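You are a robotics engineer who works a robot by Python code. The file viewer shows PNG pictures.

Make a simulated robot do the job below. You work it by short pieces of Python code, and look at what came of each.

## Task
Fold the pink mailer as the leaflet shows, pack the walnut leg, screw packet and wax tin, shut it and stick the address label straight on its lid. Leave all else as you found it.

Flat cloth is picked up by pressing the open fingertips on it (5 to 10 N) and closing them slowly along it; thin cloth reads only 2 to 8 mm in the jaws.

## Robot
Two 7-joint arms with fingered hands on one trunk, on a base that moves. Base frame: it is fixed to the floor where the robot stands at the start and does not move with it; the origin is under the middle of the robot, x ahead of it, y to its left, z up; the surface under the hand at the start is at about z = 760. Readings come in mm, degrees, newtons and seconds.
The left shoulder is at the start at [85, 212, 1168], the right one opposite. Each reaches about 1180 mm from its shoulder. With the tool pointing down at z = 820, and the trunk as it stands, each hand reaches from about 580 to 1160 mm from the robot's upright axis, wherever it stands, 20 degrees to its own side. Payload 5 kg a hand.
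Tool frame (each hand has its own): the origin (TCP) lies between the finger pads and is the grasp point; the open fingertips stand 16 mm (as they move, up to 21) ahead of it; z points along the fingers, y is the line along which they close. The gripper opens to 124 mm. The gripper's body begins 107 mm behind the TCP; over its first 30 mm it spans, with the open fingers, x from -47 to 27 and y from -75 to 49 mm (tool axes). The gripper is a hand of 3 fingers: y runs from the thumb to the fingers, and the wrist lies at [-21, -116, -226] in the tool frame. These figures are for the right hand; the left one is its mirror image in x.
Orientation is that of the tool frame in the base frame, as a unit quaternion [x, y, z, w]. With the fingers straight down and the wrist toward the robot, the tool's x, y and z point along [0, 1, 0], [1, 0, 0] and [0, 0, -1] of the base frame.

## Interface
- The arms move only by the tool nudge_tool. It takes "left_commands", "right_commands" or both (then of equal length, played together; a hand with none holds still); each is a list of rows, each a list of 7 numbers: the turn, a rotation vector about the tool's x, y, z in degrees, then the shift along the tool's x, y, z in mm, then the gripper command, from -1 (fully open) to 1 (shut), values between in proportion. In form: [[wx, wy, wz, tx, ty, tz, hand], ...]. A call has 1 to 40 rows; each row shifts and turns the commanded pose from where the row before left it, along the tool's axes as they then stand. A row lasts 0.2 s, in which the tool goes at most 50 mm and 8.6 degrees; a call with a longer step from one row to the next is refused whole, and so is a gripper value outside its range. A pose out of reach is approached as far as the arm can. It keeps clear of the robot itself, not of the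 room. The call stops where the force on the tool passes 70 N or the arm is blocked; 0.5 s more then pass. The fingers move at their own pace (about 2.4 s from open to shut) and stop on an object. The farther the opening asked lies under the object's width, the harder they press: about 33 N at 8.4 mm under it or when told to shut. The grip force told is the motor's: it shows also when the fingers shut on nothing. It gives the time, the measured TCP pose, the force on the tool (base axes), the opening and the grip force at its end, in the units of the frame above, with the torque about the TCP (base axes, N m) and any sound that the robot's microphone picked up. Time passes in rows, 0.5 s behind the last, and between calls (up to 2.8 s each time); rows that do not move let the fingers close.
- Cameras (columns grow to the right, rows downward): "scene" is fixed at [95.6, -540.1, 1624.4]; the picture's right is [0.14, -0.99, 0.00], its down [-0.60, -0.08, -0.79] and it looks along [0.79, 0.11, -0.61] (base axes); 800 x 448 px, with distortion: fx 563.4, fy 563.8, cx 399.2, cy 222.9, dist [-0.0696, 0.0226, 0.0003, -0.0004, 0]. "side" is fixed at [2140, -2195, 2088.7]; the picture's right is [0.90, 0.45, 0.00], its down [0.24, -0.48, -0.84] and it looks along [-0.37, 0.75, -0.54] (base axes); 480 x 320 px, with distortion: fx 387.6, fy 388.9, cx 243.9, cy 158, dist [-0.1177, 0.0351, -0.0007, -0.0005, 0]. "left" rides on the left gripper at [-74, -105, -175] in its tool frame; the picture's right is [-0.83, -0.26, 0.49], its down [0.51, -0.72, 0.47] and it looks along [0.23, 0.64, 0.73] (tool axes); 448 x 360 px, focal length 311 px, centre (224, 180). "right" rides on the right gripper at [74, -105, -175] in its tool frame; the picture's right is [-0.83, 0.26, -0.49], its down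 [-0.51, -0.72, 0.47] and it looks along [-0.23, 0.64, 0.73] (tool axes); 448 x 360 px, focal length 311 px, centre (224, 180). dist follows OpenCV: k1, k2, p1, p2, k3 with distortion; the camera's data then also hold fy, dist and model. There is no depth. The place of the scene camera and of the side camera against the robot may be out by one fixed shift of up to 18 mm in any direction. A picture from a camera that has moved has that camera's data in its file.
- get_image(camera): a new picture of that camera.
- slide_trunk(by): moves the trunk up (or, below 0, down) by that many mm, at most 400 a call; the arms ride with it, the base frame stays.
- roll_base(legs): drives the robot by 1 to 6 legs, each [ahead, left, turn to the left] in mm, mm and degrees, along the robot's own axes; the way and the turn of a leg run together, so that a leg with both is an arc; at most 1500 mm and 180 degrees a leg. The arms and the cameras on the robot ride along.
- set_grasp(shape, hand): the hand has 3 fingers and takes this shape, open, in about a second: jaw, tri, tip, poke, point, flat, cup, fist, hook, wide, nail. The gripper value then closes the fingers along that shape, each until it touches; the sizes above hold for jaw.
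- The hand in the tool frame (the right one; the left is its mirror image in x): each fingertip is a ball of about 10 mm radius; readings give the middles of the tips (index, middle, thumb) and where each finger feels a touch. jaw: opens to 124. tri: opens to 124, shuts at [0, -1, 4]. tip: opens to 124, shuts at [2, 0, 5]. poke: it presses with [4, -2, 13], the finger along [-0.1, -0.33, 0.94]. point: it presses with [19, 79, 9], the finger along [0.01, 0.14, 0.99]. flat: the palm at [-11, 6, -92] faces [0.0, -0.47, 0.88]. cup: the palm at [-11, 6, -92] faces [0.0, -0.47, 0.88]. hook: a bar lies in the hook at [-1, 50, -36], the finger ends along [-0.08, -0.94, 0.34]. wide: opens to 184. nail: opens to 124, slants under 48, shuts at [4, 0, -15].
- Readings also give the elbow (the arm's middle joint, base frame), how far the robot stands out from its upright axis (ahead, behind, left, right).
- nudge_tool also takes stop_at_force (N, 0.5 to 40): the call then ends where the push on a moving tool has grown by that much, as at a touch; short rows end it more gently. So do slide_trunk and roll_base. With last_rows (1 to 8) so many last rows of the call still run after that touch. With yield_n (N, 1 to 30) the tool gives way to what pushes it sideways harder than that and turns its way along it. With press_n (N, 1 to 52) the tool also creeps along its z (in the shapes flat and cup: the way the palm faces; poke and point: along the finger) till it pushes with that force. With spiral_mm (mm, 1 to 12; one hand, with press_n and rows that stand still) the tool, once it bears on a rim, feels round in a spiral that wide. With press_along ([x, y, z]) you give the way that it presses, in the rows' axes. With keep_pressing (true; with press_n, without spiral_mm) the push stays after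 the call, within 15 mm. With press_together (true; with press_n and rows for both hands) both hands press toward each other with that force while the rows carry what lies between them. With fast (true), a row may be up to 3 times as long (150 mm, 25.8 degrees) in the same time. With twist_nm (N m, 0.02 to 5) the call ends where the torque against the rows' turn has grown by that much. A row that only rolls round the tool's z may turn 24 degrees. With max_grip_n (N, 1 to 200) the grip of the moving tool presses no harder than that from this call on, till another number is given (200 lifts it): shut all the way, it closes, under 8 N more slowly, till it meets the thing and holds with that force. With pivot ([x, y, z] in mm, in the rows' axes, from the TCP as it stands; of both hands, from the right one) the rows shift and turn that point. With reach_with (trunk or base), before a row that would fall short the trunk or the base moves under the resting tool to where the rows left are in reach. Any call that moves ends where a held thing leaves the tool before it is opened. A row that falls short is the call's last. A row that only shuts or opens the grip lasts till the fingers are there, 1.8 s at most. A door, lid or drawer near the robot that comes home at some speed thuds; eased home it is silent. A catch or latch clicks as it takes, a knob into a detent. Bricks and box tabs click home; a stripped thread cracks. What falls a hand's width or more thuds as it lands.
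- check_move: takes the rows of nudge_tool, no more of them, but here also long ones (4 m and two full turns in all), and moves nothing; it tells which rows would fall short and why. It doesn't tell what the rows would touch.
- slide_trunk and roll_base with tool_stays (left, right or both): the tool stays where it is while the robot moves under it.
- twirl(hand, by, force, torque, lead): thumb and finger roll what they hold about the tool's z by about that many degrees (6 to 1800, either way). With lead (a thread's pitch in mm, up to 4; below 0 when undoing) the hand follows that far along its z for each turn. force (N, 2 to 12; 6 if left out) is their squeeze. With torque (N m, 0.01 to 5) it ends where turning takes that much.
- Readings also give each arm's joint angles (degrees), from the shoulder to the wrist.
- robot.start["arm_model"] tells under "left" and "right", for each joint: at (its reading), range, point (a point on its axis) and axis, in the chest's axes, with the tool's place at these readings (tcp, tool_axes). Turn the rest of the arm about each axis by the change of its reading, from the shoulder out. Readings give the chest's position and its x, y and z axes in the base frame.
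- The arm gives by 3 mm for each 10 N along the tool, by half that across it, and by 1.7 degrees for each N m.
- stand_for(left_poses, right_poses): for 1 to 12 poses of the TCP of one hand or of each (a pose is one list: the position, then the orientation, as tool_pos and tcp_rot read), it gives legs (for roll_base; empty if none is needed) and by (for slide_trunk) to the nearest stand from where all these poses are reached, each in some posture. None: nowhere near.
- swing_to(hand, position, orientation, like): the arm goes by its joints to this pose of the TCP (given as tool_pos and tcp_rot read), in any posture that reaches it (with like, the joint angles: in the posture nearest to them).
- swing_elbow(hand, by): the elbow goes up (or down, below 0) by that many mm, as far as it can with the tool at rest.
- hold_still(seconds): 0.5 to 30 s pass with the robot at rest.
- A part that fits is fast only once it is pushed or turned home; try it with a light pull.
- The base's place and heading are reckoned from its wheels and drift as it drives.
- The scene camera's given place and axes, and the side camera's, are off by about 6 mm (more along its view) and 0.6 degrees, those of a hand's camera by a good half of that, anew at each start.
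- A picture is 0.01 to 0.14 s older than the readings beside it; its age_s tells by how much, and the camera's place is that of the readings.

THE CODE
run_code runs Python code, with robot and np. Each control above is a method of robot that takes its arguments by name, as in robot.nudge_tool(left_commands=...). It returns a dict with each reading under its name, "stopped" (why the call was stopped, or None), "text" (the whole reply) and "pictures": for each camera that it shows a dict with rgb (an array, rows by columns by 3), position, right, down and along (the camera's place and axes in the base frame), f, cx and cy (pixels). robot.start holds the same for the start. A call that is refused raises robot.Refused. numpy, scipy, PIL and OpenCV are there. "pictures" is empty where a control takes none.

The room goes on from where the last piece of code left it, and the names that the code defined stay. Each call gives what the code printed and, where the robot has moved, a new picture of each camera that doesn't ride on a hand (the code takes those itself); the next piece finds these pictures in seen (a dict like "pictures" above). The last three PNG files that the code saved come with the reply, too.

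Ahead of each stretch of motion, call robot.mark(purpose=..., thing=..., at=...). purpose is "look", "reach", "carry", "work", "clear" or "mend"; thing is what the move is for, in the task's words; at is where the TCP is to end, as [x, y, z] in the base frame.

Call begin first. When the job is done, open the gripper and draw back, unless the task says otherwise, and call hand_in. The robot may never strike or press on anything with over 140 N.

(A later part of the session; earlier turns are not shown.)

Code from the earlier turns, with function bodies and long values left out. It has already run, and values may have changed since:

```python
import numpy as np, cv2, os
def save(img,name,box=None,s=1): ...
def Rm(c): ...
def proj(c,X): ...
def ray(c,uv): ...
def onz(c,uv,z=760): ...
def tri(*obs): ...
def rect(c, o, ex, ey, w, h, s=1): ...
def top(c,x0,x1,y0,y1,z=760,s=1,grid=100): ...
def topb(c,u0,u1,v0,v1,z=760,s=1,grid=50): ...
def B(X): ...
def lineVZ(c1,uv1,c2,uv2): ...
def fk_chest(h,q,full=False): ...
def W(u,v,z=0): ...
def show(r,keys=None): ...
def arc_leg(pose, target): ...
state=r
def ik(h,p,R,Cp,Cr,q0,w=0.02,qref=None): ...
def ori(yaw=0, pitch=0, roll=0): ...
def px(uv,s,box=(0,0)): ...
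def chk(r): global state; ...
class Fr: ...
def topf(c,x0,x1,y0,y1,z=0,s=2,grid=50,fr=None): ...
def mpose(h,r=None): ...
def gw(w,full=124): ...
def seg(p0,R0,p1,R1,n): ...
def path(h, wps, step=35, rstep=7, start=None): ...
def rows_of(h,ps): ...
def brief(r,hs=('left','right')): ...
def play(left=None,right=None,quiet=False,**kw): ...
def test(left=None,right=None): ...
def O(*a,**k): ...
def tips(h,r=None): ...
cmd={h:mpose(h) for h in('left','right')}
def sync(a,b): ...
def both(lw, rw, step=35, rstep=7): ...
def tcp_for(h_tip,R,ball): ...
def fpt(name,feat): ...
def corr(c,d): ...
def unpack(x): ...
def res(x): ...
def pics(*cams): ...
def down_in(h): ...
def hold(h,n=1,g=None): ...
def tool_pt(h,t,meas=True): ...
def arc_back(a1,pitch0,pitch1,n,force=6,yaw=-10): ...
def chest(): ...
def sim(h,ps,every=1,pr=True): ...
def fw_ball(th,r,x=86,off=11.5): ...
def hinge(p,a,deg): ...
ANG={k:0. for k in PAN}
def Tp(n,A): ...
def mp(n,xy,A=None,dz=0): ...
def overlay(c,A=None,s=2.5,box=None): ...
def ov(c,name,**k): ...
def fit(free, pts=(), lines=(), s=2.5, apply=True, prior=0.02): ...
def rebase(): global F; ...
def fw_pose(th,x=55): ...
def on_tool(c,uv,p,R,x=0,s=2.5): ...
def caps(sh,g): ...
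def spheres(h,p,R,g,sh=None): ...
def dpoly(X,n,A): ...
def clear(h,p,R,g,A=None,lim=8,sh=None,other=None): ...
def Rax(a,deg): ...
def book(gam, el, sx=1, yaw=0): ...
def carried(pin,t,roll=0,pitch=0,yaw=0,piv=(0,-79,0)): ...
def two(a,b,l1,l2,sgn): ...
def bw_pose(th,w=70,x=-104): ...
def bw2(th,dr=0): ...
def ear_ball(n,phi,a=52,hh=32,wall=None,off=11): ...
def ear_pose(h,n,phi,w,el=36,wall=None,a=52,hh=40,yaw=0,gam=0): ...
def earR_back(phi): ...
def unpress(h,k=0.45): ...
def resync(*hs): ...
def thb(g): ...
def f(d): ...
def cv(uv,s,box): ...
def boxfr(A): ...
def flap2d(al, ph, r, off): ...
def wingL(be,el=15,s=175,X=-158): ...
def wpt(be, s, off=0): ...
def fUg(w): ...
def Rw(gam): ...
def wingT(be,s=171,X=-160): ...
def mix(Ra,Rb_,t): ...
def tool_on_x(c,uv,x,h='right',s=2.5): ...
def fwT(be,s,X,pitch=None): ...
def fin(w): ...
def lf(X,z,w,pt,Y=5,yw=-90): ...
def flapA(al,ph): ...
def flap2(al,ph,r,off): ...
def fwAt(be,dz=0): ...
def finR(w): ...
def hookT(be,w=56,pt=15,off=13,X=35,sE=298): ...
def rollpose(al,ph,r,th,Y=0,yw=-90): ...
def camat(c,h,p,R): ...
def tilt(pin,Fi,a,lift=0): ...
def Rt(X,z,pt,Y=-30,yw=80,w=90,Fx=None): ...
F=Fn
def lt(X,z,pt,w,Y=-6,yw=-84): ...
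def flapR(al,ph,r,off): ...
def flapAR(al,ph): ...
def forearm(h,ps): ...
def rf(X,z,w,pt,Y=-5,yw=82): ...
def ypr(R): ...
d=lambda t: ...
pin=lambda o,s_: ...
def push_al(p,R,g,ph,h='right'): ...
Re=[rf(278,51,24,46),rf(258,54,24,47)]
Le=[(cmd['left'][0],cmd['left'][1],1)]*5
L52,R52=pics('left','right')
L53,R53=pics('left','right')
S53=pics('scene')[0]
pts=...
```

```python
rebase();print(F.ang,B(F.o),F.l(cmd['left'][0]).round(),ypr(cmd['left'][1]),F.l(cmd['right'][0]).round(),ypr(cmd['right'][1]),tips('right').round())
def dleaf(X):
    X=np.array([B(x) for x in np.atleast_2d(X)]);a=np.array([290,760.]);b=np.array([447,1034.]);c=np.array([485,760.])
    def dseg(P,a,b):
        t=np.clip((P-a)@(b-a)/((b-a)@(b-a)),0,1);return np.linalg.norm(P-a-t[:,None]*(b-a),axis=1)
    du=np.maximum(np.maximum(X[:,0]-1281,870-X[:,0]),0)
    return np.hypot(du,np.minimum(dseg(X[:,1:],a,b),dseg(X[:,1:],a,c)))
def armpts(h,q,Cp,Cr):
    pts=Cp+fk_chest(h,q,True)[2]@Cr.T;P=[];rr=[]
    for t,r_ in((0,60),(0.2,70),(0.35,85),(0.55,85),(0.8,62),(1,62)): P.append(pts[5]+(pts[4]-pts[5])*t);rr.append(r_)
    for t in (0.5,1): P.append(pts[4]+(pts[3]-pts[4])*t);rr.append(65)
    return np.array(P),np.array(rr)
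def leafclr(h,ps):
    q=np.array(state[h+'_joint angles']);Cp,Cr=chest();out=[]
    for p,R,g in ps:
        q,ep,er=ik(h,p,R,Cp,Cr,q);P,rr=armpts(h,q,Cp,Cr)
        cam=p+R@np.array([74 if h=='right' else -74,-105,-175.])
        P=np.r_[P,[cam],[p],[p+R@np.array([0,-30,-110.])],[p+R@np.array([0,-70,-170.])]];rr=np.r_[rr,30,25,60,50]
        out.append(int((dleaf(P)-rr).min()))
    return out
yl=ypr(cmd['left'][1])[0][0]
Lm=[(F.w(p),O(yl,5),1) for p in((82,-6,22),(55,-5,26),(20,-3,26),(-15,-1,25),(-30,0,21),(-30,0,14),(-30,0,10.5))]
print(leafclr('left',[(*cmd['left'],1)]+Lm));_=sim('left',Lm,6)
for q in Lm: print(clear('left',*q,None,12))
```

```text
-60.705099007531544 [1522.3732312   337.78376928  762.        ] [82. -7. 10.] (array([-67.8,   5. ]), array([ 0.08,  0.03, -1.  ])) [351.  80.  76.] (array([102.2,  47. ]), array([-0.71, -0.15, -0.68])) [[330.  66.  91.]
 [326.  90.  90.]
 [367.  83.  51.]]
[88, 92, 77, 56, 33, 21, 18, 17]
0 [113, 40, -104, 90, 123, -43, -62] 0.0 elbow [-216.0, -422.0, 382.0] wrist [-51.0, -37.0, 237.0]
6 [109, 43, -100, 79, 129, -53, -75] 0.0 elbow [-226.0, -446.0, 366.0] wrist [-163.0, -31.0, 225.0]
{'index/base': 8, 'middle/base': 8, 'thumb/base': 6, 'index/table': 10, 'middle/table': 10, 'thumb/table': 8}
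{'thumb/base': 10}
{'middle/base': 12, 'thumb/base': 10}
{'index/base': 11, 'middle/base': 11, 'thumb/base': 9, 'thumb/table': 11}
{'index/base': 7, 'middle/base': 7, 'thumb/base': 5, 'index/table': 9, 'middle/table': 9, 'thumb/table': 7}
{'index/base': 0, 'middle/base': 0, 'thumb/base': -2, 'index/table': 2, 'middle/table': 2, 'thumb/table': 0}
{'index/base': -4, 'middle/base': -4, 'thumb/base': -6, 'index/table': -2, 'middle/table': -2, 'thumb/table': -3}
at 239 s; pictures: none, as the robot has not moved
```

```python
for yw,pt,X in((-68,5,-30),(-55,5,-30),(-45,5,-25),(-45,0,-25),(-55,0,-25),(-35,3,-20)):
    ps=path('left',[(F.w((X,0,10.5)),O(yw,pt),1)])
    A=dict(ANG);A.update(flapAR(90,66))
    f_=flapR(90,66,54,11);rp=rf(f_[0],f_[1],76,41)
    print(yw,pt,X,leafclr('left',ps)[-1],{k:v for k,v in clear('left',*ps[-1],A,30,other=('right',*rp)).items() if 'base' not in k and 'table' not in k});_=sim('left',ps,99)
def rollR(al,ph,r,th,Y=-5,yw=86):
    f_=flapR(al,ph,r,11);d=f_-np.array(th);w=max(np.linalg.norm(d)-22,0);pt=np.degrees(np.arctan2(d[1],-d[0]))
    return rf(f_[0],f_[1],w,pt,Y,yw),w,pt
for ph,th in zip((78,90,102,115,128,141,154,167,180),((146,46),(142,42),(140,38),(139,34),(138.5,30),(138,27),(138,24),(138,22),(138,21))):
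    q,w,pt=rollR(90,ph,53,th);print(ph,round(w),round(pt),F.l(q[0]).round())
```

```text
-68 5 -30 16 {}
0 [111, 41, -103, 87, 124, -45, -66] 0.0 elbow [-219.0, -430.0, 373.0] wrist [-79.0, -36.0, 225.0]
3 [109, 43, -100, 79, 129, -53, -75] 0.0 elbow [-226.0, -446.0, 366.0] wrist [-163.0, -31.0, 225.0]
-55 5 -30 35 {}
0 [112, 41, -104, 89, 123, -43, -62] 0.0 elbow [-222.0, -434.0, 377.0] wrist [-77.0, -44.0, 225.0]
3 [111, 46, -104, 85, 124, -42, -61] 0.0 elbow [-238.0, -467.0, 379.0] wrist [-153.0, -60.0, 225.0]
-45 5 -25 54 {}
0 [112, 42, -105, 90, 122, -40, -59] 0.0 elbow [-223.0, -436.0, 381.0] wrist [-74.0, -49.0, 225.0]
3 [115, 47, -109, 90, 118, -32, -46] 0.0 elbow [-243.0, -474.0, 398.0] wrist [-135.0, -80.0, 225.0]
-45 0 -25 65 {}
0 [113, 41, -106, 90, 121, -41, -57] 0.0 elbow [-222.0, -432.0, 385.0] wrist [-70.0, -46.0, 228.0]
3 [118, 45, -113, 89, 114, -34, -41] 0.0 elbow [-236.0, -455.0, 415.0] wrist [-122.0, -67.0, 236.0]
-55 0 -25 50 {}
0 [112, 41, -105, 89, 122, -43, -60] 0.0 elbow [-220.0, -429.0, 382.0] wrist [-72.0, -41.0, 228.0]
3 [115, 44, -108, 86, 120, -42, -55] 0.0 elbow [-232.0, -449.0, 397.0] wrist [-132.0, -49.0, 236.0]
-35 3 -20 80 {}
0 [113, 41, -106, 91, 121, -39, -56] 0.0 elbow [-222.0, -433.0, 384.0] wrist [-66.0, -50.0, 226.0]
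4 [122, 45, -119, 94, 107, -24, -24] 0.0 elbow [-240.0, -462.0, 436.0] wrist [-110.0, -92.0, 230.0]
78 70 35 [111. -11.  76.]
90 65 30 [107. -11.  68.]
102 61 26 [105. -11.  61.]
115 55 22 [105. -11.  53.]
128 48 17 [106. -11.  45.]
141 39 13 [109. -11.  39.]
154 30 9 [113. -10.  33.]
167 19 5 [118. -10.  29.]
180 7 2 [123. -10.  26.]
at 239 s; pictures: none, as the robot has not moved
```

```python
Lm=[(F.w(p),O(yw,pt),1) for p,yw,pt in(((82,-6,22),-67,5),((56,-5,27),-63,4),((22,-3,27),-58,3),((-10,-1,25),-53,2),((-25,0,21),-50,2),((-25,0,14),-50,2),((-25,0,10.5),-50,2))]
e=rf(287,49,24,45,yw=86)
Ra=path('right',[(e[0],e[1],e[2],7)])
Rb=[rf(268,49,24,46,yw=86),rf(253,53,24,47,yw=86)]
for al,ph,w,pt in((30,6,24,47),(37,8,28,47),(44,12,34,47),(51,17,42,47)):
    f_=flapR(al,ph,54,12);Rb.append(rf(f_[0],f_[1],w,pt,yw=86))
print(forearm('right',Ra+Rb),leafclr('left',Lm));test(Lm,Ra+Rb);_=sim('right',Ra+Rb,6)
for q in Ra: print(clear('right',*q,None,12),end='')
```

```text
[64, 62, 62, 64, 64, 60, 56, 51, 50, 60, 73, 82, 88] [93, 86, 76, 65, 58, 55, 53]
check(13 rows): every row is in reach
left fingertips at the last pose, as now bent (base frame): [[1456.0, -522.0, 765.0], [1464.0, -499.0, 766.0], [1452.0, -510.0, 768.0]]
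right fingertips at the last pose, as now bent (base frame): [[1552.0, -724.0, 867.0], [1575.0, -713.0, 867.0], [1577.0, -755.0, 827.0]]
0 [55, 55, -35, 92, 143, -55, -90] 0.0 elbow [871.0, -202.0, 187.0] wrist [581.0, 130.0, 141.0]
6 [43, 58, -36, 110, 139, -26, -88] 0.0 elbow [911.0, -251.0, 184.0] wrist [549.0, -5.0, 114.0]
12 [56, 56, -47, 113, 132, -19, -77] 0.0 elbow [874.0, -201.0, 191.0] wrist [477.0, -6.0, 158.0]
{}{}{}{}{}{}{'thumb/table': 9}
at 239 s; pictures: scene, side
```

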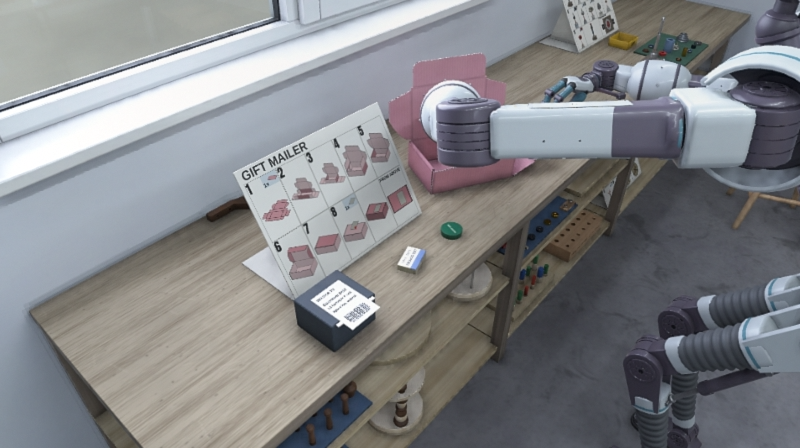

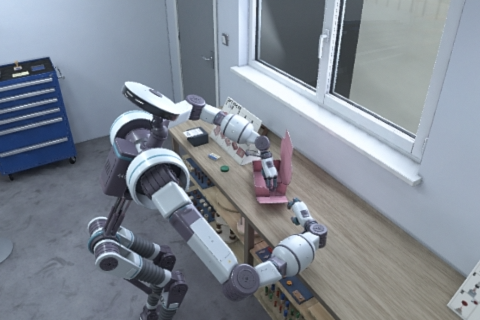

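```python
robot.mark(purpose='mend',thing='mailer right side wall',at=list(map(float,Rb[-1][0])))
r=play(Lm,Ra+Rb)
L54,R54=pics('left','right');ANG.update(flapAR(62,10));ANG.update(eFR=86,eBR=86)
ov(R54,'a.png',s=2.5);ov(L54,'b.png',s=2.5)
```

```text
>> right_touch: [-, [-9.8, 41.5, 11.0], -]
left pos [-23.7   0.5  16.9] cmd [-25.    0.   10.5] rot err 0.4 F [ 1.7 -1.6 13.4] w 0.2 gf 14.9 q [115, 46, -108, 88, 118, -38, -50]
right pos [233.2  -9.8  87.4] cmd [232.6 -10.3  89.2] rot err 0.3 F [ 1.3  0.2 -1. ] w 43.0 gf 0.1 q [55, 56, -46, 113, 131, -19, -76]
at 242 s; pictures: scene, side, a.png, b.png
```

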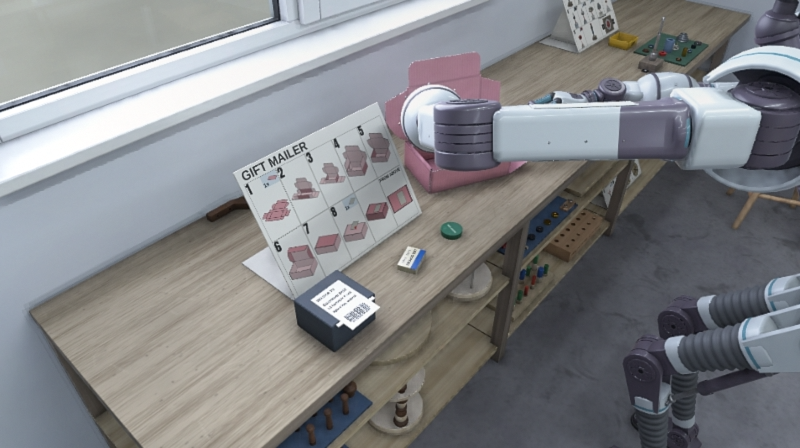

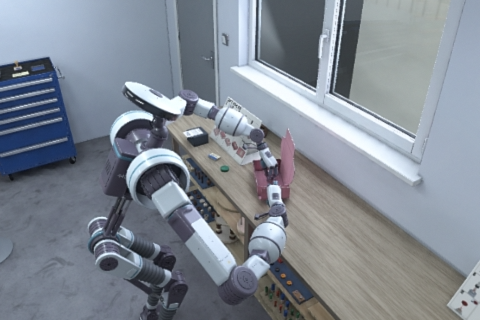

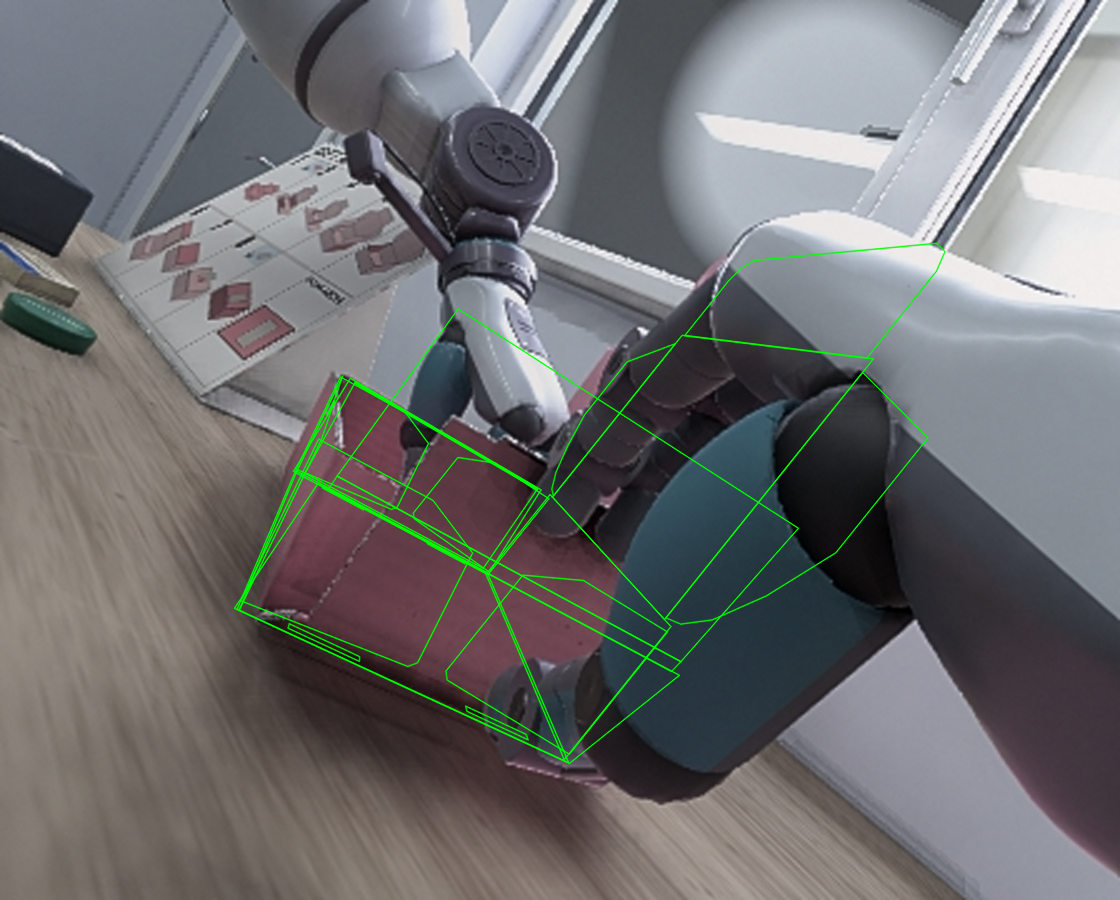

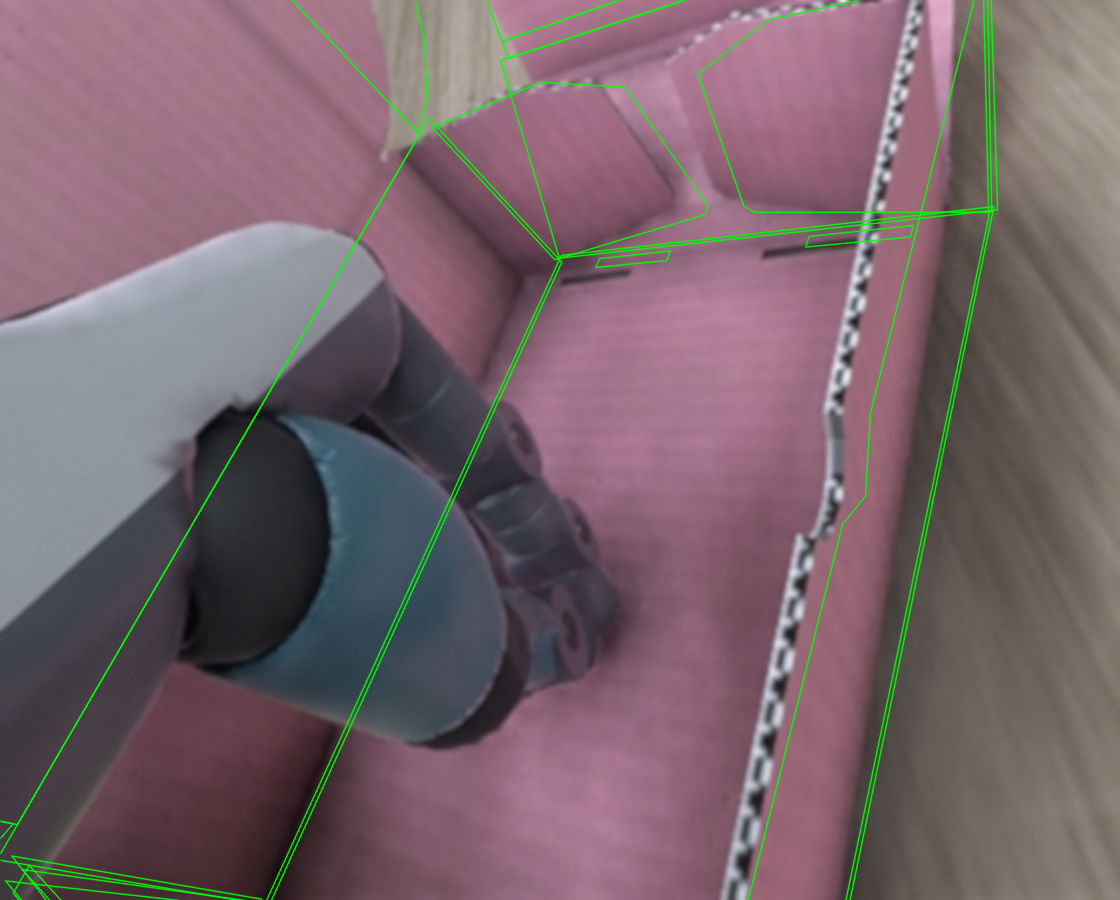

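```python
ANG.update(x=-8,y=10,yaw=0,oR=30,sR=40,eFR=78,eBR=78)
pts=[(L54,'base',(119.7,58),(563,281)),(L54,'base',(119.7,26),(630,273)),(L54,'base',(119.7,-26),(764,255)),(L54,'eBR',(197,136.4),(601,87)),(L54,'eBR',(197,85),(674,192)),(L54,'eFR',(197,-136.4),(668,62)),(L54,'eFR',(197,-85),(716,192)),(L54,'fw',(0,-144),(826,536)),(L54,'fw',(10,-154),(833,412)),(L54,'fw',(-10,-154),(806,538)),
(R54,'iR',(280.4,-73),(455,418)),(R54,'oR',(202,-80),(303,618)),(R54,'base',(126,-79),(258,622)),(L54,'bw',(123,156),(398,155))]
fit(['x','y','yaw','oR','sR','eFR','eBR','fw','bw','ry'],pts)
ov(R54,'a.png',s=2.5);ov(L54,'b.png',s=2.5);save(R54,'c.png',(80,130,280,330),5)
```

```text
{'x': -6.5, 'y': 7.4, 'yaw': 2.5, 'oR': 26.0, 'sR': 62.7, 'eFR': 76.6, 'eBR': 72.8, 'fw': 82.9, 'bw': 85.1, 'ry': 0.0} res [  0.    0.6   0.7   0.3   0.5   0.8  -0.3  -1.9   1.5   1.7   0.6  -0.1
  -0.7   0.1   0.7 -11.4  -1.1   6.    0.2  -0.3  -0.3   0.3   0.6  -0.1
   4.6  -1.1  -0.9  -4.7]
at 242 s; pictures: a.png, b.png, c.png
```

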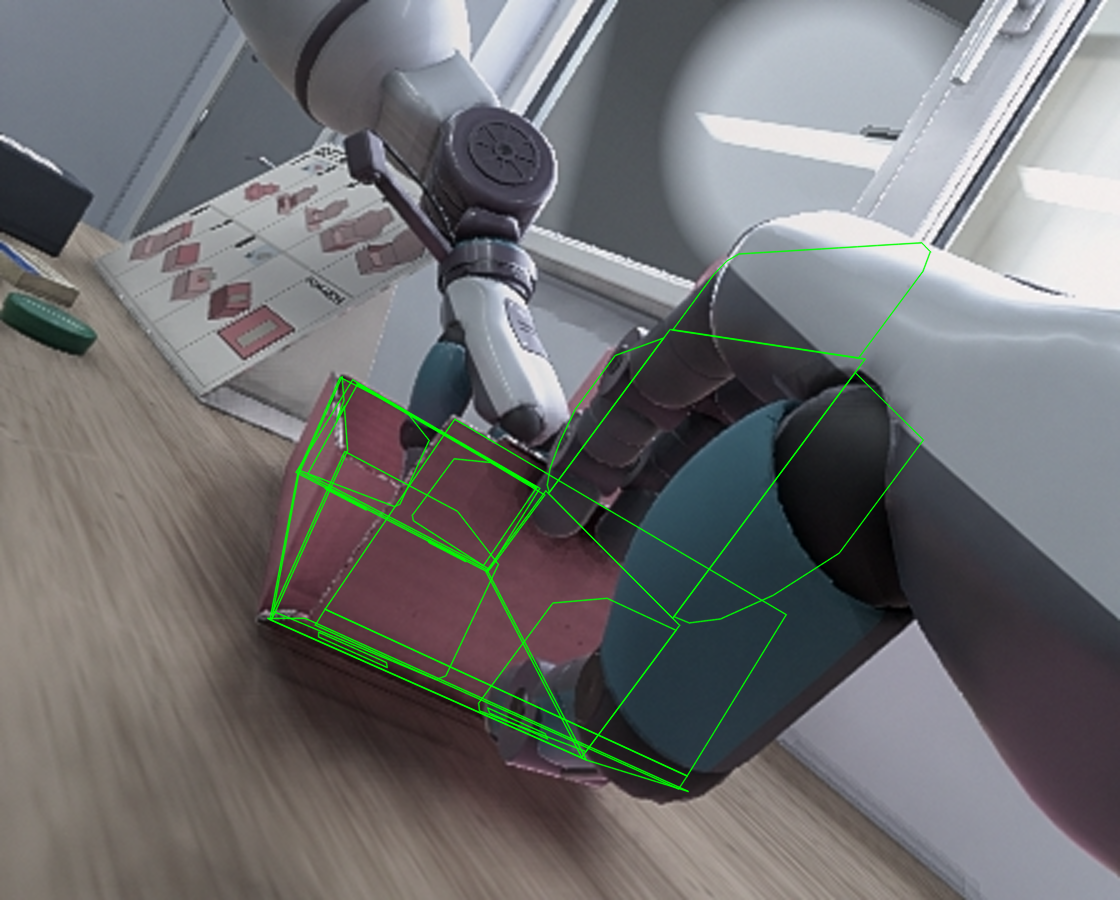

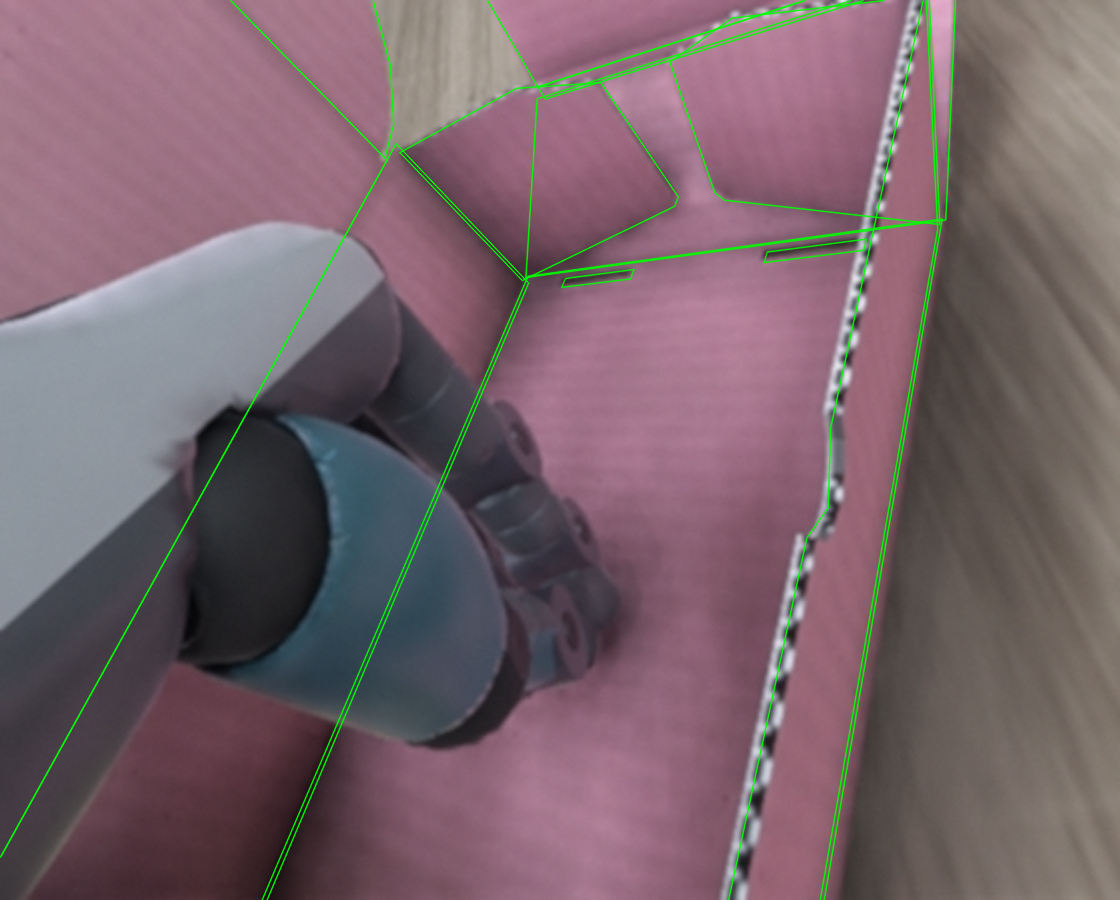

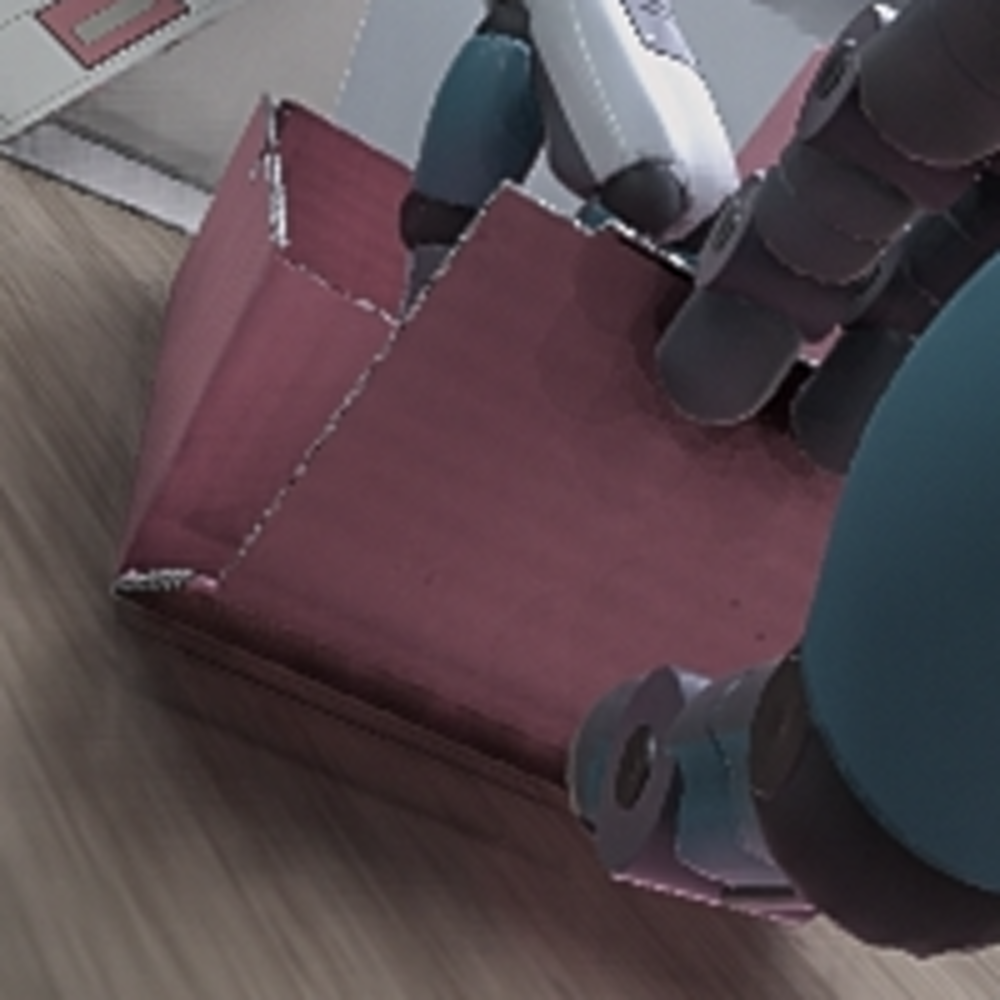

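```python
rebase();print(F.ang,tips('right').round(),tips('left').round(),ypr(cmd['right'][1]))
def ft(f,w,pt,Y=0,yw=90): return rf(f[0],f[1],w,pt,Y,yw)
def thumbF(q): return F.l(q[0]+q[1]@thb(q[2]))
S1=[ft((228,120),46,46,-6,86),ft((226,133),50,44,-4,88),ft((205,124),52,41,-2,90)]
S2=[ft((187,94),50,38),ft((173,66),40,36),ft((163,45),29,35),ft((152,44),27,35)]
S3=[ft((141,46),27,35),ft((132,51),27,35),ft((128,61),27,35),ft((124,73),27,35),ft((117,86),27,35)]
for nm,S,As in(('S1',S1,[(26,50,75),(26,31,75),(26,31,75)]),('S2',S2,[(26,31,75)]*4),('S3',S3,[(31,31,84),(41,31,91),(51,31,94),(62,25,96),(72,20,88)])):
    for q,(al,ph,e) in zip(S,As):
        A=dict(ANG);A.update(flapAR(al,ph));A.update(eFR=e,eBR=e)
        print(nm,F.l(q[0]).round(),thumbF(q).round(),clear('right',*q,A,8,other=('left',*cmd['left'],1)))
print(forearm('right',S1+S2+S3));test(None,S1+S2+S3)
```

```text
-58.16214808449233 [[213. -34. 106.]
 [215.  -9. 109.]
 [258. -29.  63.]] [[ -9. -10.  14.]
 [-23.  10.  13.]
 [-19.  -6.  15.]] (array([83.5, 47. ]), array([-0.73,  0.08, -0.68]))
S1 [255. -11.  99.] [276. -13.  72.] {'index/iR': 7}
S1 [255.  -9. 112.] [278.  -9.  84.] {}
S1 [236.  -6. 103.] [262.  -6.  76.] {}
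S2 [218.  -4.  76.] [244.  -4.  51.] {}
S2 [201.  -4.  52.] [224.  -4.  31.] {}
S2 [187.  -3.  34.] [205.  -3.  17.] {'thumb/oR': 6, 'thumb/sR': 6, 'thumb/iR': 6}
S2 [175.  -3.  34.] [193.  -3.  17.] {'index/eFR': 0, 'middle/eBR': 0, 'thumb/oR': -3, 'thumb/sR': -4, 'thumb/iR': -5}
S3 [164.  -3.  36.] [182.  -3.  19.] {'index/eFR': 0, 'middle/eBR': 0, 'thumb/oR': -8, 'thumb/sR': -9, 'thumb/iR': -9}
S3 [155.  -3.  41.] [173.  -3.  24.] {'index/eFR': 0, 'middle/eBR': 0, 'thumb/oR': -7, 'thumb/sR': -7, 'palm/iR': 3, 'thumb/iR': -4}
S3 [151.  -3.  51.] [169.  -3.  34.] {'index/eFR': 0, 'middle/eBR': 0, 'thumb/oR': -3, 'thumb/sR': -3, 'index/iR': 6, 'middle/iR': 6, 'palm/iR': 3, 'thumb/iR': 0}
S3 [147.  -3.  63.] [165.  -4.  46.] {'index/eFR': 1, 'middle/eBR': 1, 'thumb/oR': -1, 'thumb/sR': 3, 'index/iR': -2, 'middle/iR': -2, 'thumb/iR': 5}
S3 [140.  -3.  76.] [158.  -4.  59.] {'thumb/oR': -1, 'thumb/sR': 2, 'index/iR': -5, 'middle/iR': -5, 'thumb/iR': 5}
[96, 113, 115, 103, 89, 77, 77, 78, 83, 92, 103, 115]
check(12 rows): every row is in reach
right fingertips at the last pose, as now bent (base frame): [[1517.0, -625.0, 851.0], [1537.0, -610.0, 854.0], [1552.0, -664.0, 817.0]]
at 242 s; pictures: scene, side
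```

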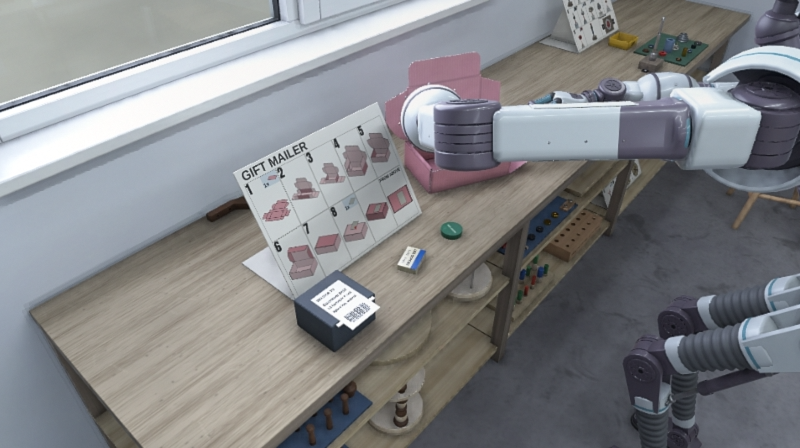

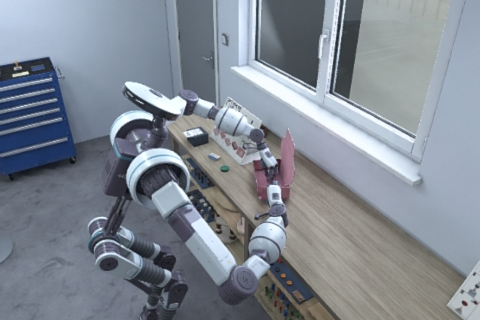

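```python
robot.mark(purpose='mend',thing='mailer right ears',at=list(map(float,S1[-1][0])))
r=play(None,S1)
L55,R55=pics('left','right');ANG.update(flapAR(26,31))
ov(R55,'a.png',s=2.5);ov(L55,'b.png',s=2.5)
```

```text
left pos [-17.4  -6.   16.8] cmd [-18.8  -6.6  10.5] rot err 0.4 F [-0.7  0.6 13.9] w 0.2 gf 14.6 q [115, 46, -108, 88, 118, -38, -50]
right pos [237.   -6.7 102.6] cmd [236.2  -5.5 103.5] rot err 0.2 F [ 0.2 -0.1  0.3] w 52.1 gf 0.2 q [66, 56, -52, 108, 128, -28, -69]
at 243 s; pictures: scene, side, a.png, b.png
```

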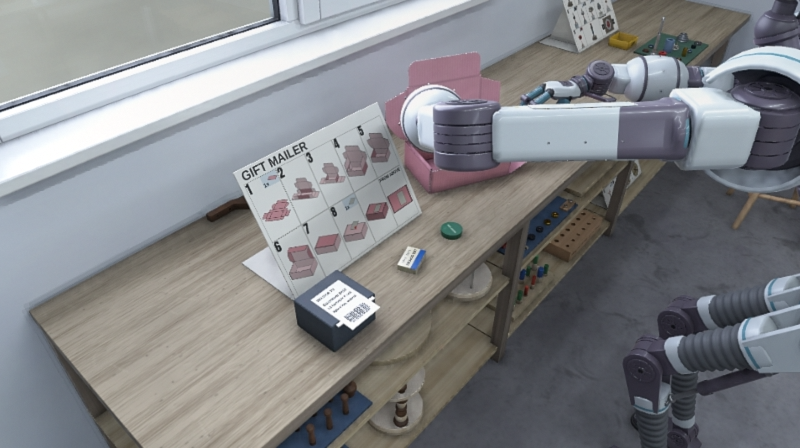

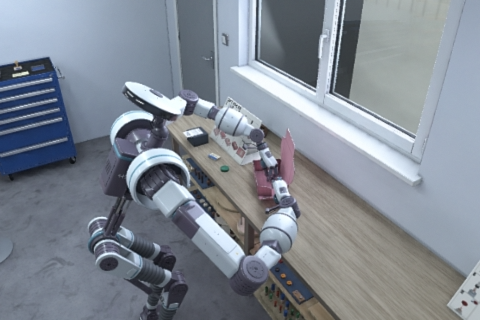

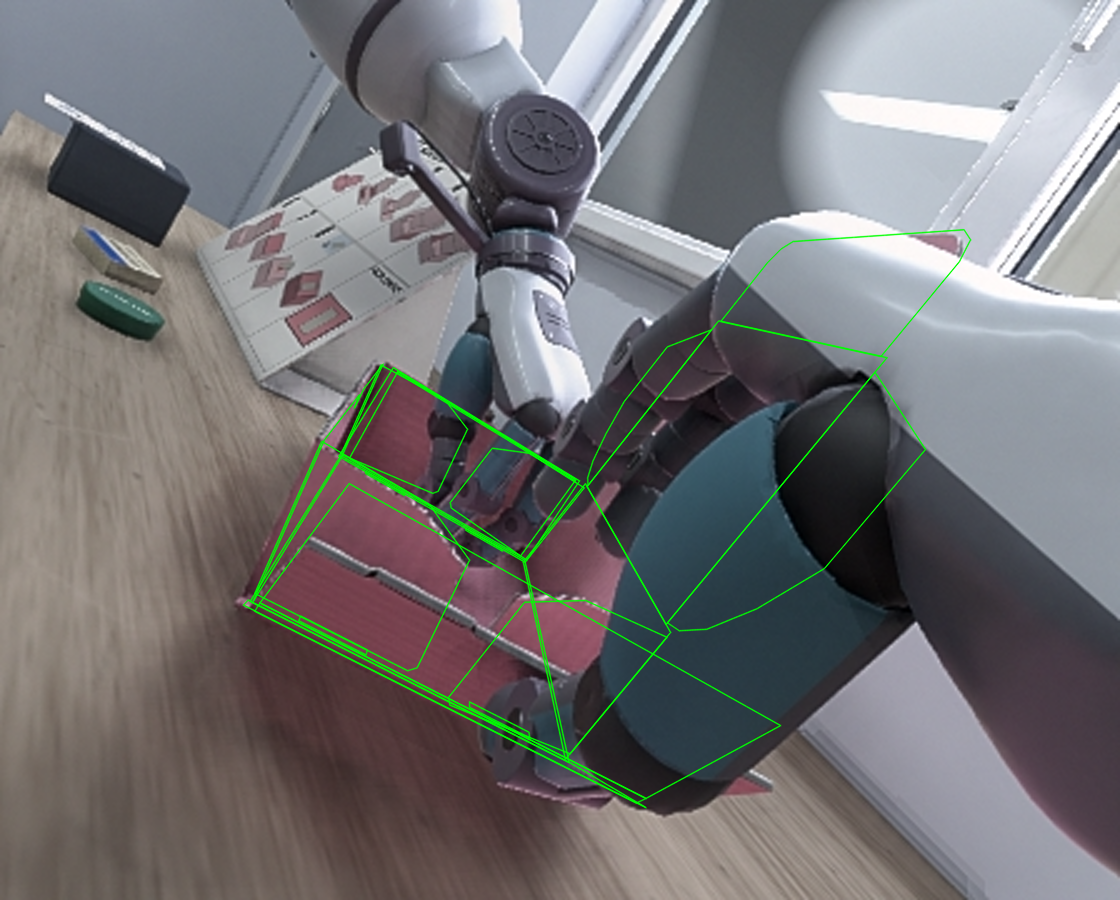

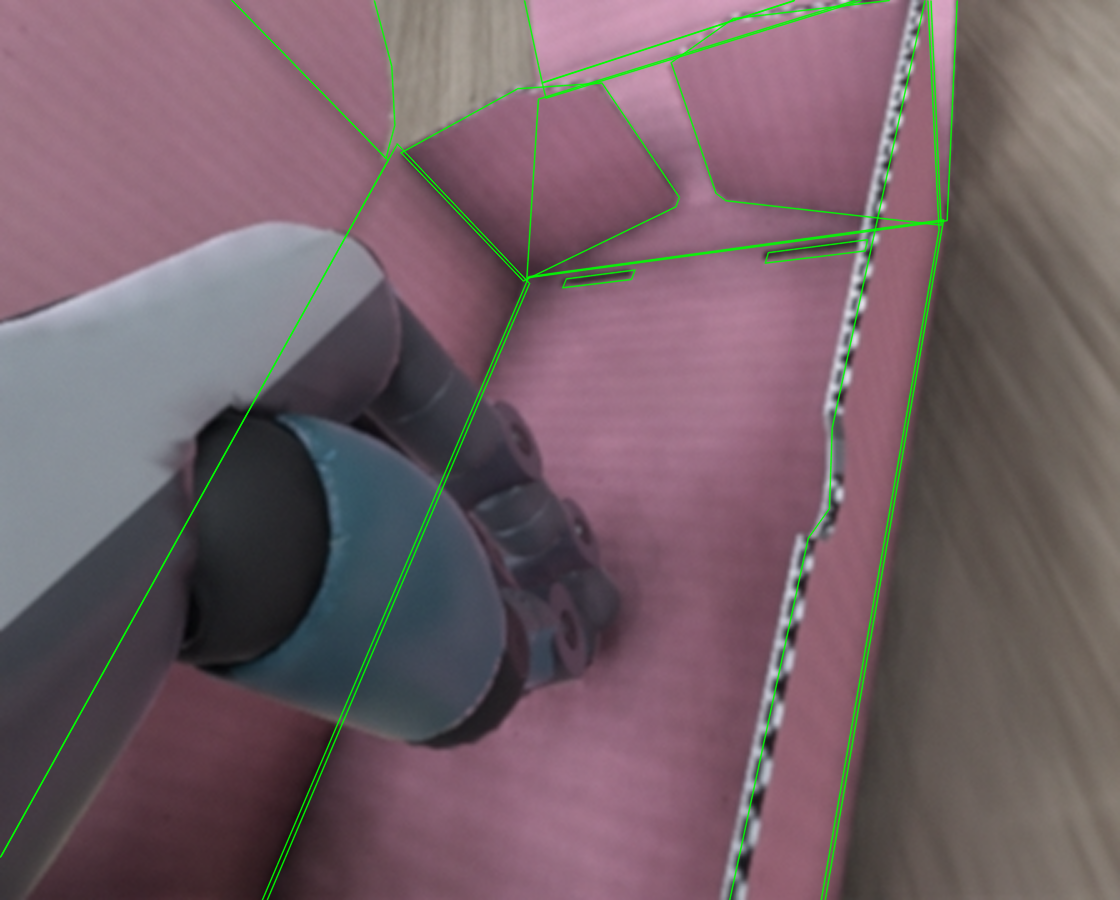

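```python
fit(['sR'],[(R55,'iR',(280.4,-73),(312,540)),(R55,'iR',(280.4,73),(773,788))])
S2=[ft((188,96),50,39),ft((174,70),46,37),ft((163,55),42,36),ft((151,52),40,36),ft((141,53),40,36)]
S3=[ft((131,56),38,36),ft((126,62),32,36),ft((124,72),28,36),ft((119,84),27,36),ft((113,93),27,36)]
robot.mark(purpose='mend',thing='mailer right ears and side wall',at=list(map(float,S3[-1][0])))
r=play(None,S2+S3)
L56,R56=pics('left','right');ANG.update(flapAR(76,18));ANG.update(eFR=88,eBR=88)
ov(R56,'a.png',s=2.5);ov(L56,'b.png',s=2.5)
```

```text
{'sR': 16.9} res [1.1 0.5 1.2 0.1]
>> right_touch: [[12.7, 27.1, -66.0], -, [0.4, -10.7, 5.8]]
left pos [-17.4  -6.   15.7] cmd [-18.8  -6.6  10.5] rot err 0.4 F [ 1.  -0.4 14.6] w 0.2 gf 15.6 q [115, 46, -108, 88, 118, -38, -50]
right pos [135.9  -1.7  81.5] cmd [135.8  -3.5  82.6] rot err 0.2 F [ 2.6  0.2 -2.1] w 25.9 gf 6.4 q [81, 48, -69, 103, 112, -22, -51]
at 246 s; pictures: scene, side, a.png, b.png
```

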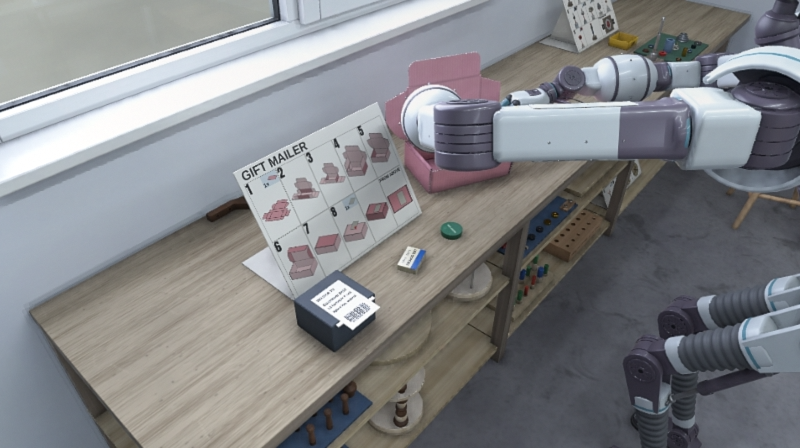

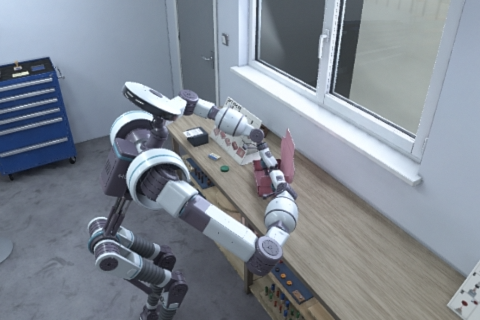

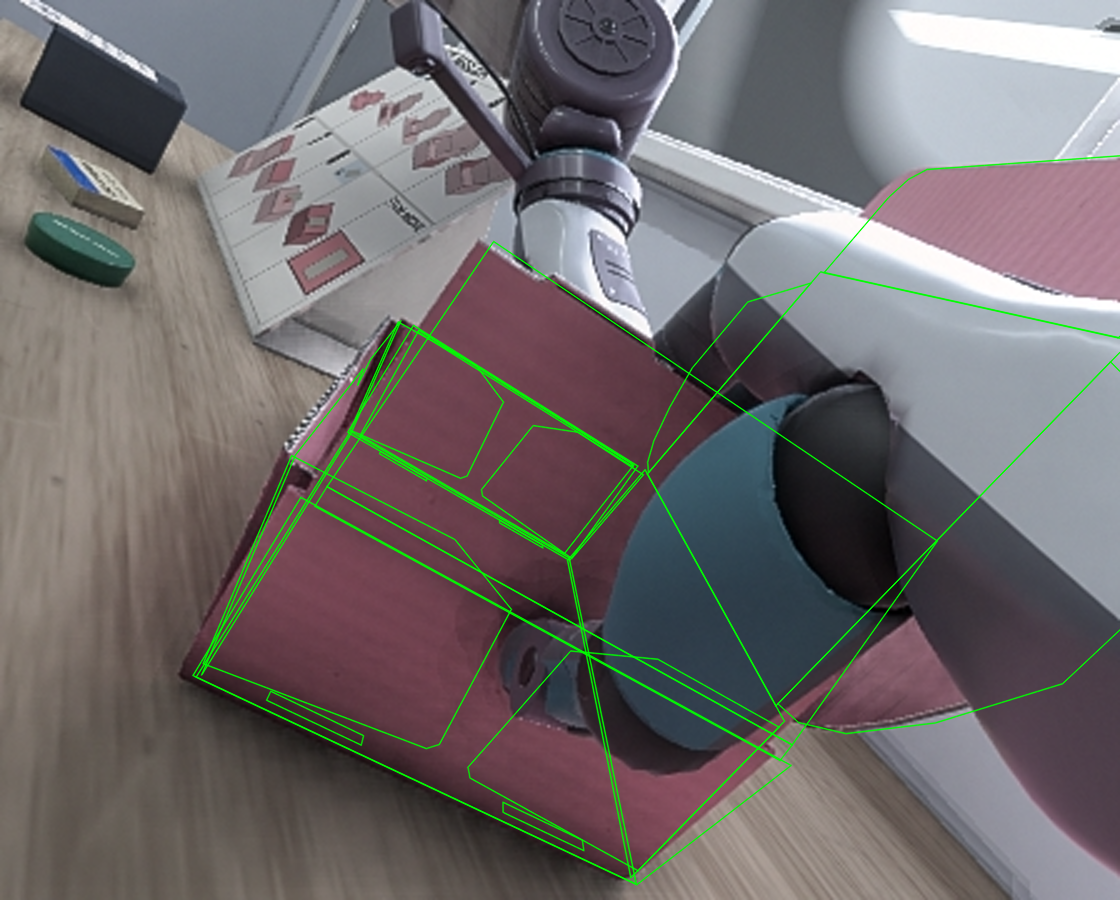

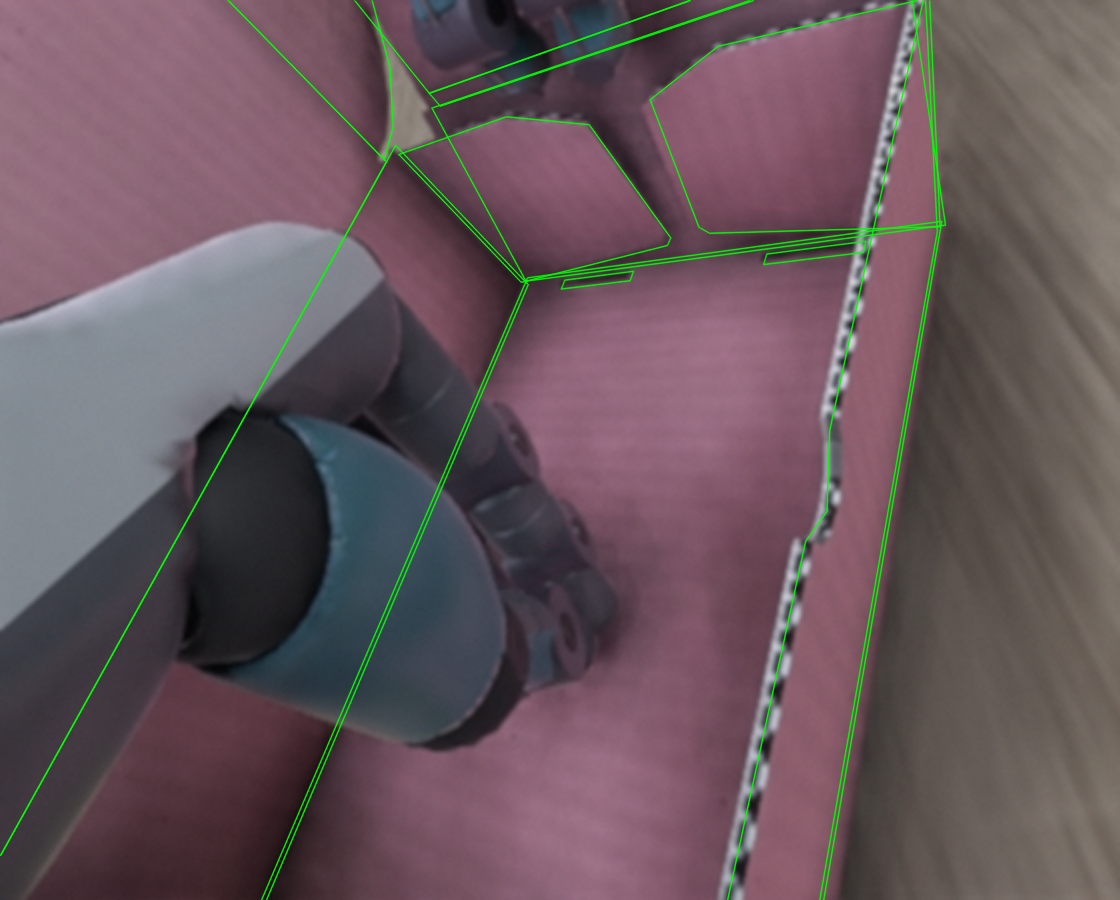

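```python
def ftp(f,t,Y=0,yw=90):
    d=np.array(f,float)-t;w=max(np.linalg.norm(d)-22,0);pt=np.degrees(np.arctan2(d[1],-d[0]));return rf(f[0],f[1],w,pt,Y,yw)
def tpw(t,pt,w,Y=0,yw=90):
    f=np.array(t)+(w+22)*np.array([-np.cos(np.radians(pt)),np.sin(np.radians(pt))]);return rf(f[0],f[1],w,pt,Y,yw)
print(tips('right').round(),state['right_fingertips'])
T1=[tpw((151,80),37,32),tpw((144,98),39,33),tpw((134,113),40,33),tpw((122,123),41,33),tpw((108,124),43,33),tpw((98,119),46,33),tpw((107,110),46,33),tpw((117,100),46,33),ftp((86,130),(132,91)),ftp((84,122),(142,79)),ftp((77,111),(146,65)),ftp((72,101),(146,53))]
As=[(82,17),(86,17),(90,17),(90,24),(90,33),(90,46),(90,47),(90,49),(90,46),(90,52),(90,63),(90,74)]
for q,(al,ph) in zip(T1,As):
    A=dict(ANG);A.update(flapAR(al,ph));A.update(eFR=90,eBR=90)
    print(F.l(q[0]).round(),ypr(q[1])[0],round((1-q[2])*62),thumbF(q).round(),clear('right',*q,A,8,other=('left',*cmd['left'],1)))
print(forearm('right',T1));test(None,T1)
```

```text
[[121. -11.  89.]
 [118.  14.  91.]
 [151.  -2.  69.]] [[8.8, 17.1, 2.6], [-15.4, 19.9, 2.5], [0.8, -19.5, 1.6]]
[132.  -3. 100.] [90. 37.] 32 [152.  -3.  81.] {'thumb/oR': 4, 'thumb/sR': 3, 'index/iR': -5, 'middle/iR': -5, 'thumb/iR': 3}
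[126.  -4. 119.] [90. 39.] 33 [145.  -3.  99.] {'index/iR': -12, 'middle/iR': -12, 'thumb/iR': 6}
[116.  -4. 135.] [90. 40.] 33 [135.  -4. 114.] {'index/iR': -4, 'middle/iR': -4, 'thumb/iR': 7}
[105.  -4. 145.] [90. 41.] 33 [123.  -4. 124.] {'index/iR': 7, 'middle/iR': 7, 'thumb/iR': 4}
[ 91.  -4. 146.] [90. 43.] 33 [109.  -3. 125.] {'thumb/iR': 0}
[ 82.  -3. 142.] [90. 46.] 33 [ 99.  -3. 120.] {'thumb/iR': 1}
[ 91.  -4. 133.] [90. 46.] 33 [108.  -4. 111.] {'thumb/iR': 2}
[101.  -4. 123.] [90. 46.] 33 [118.  -4. 101.] {'index/iR': 7, 'middle/iR': 7, 'thumb/iR': 2}
[112.  -4. 114.] [90.  40.3] 38 [133.  -4.  92.] {'thumb/oR': 6, 'thumb/sR': 5, 'index/iR': 1, 'middle/iR': 1, 'thumb/iR': 5}
[116.  -4. 105.] [90.  36.6] 50 [143.  -4.  80.] {'thumb/oR': 5, 'thumb/sR': 5, 'index/iR': 0, 'middle/iR': 0}
[114.  -3.  92.] [90.  33.7] 61 [147.  -3.  66.] {'thumb/oR': 8, 'index/iR': -1, 'middle/iR': -1}
[112.  -3.  81.] [90. 33.] 66 [147.  -3.  54.] {'thumb/oR': 8, 'index/iR': -1, 'middle/iR': -1}
[130, 138, 146, 150, 140, 119, 111, 102, 125, 134, 136, 129]
check(12 rows): every row is in reach
right fingertips at the last pose, as now bent (base frame): [[1508.0, -611.0, 850.0], [1527.0, -596.0, 851.0], [1531.0, -633.0, 831.0]]
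at 246 s; pictures: scene, side
```

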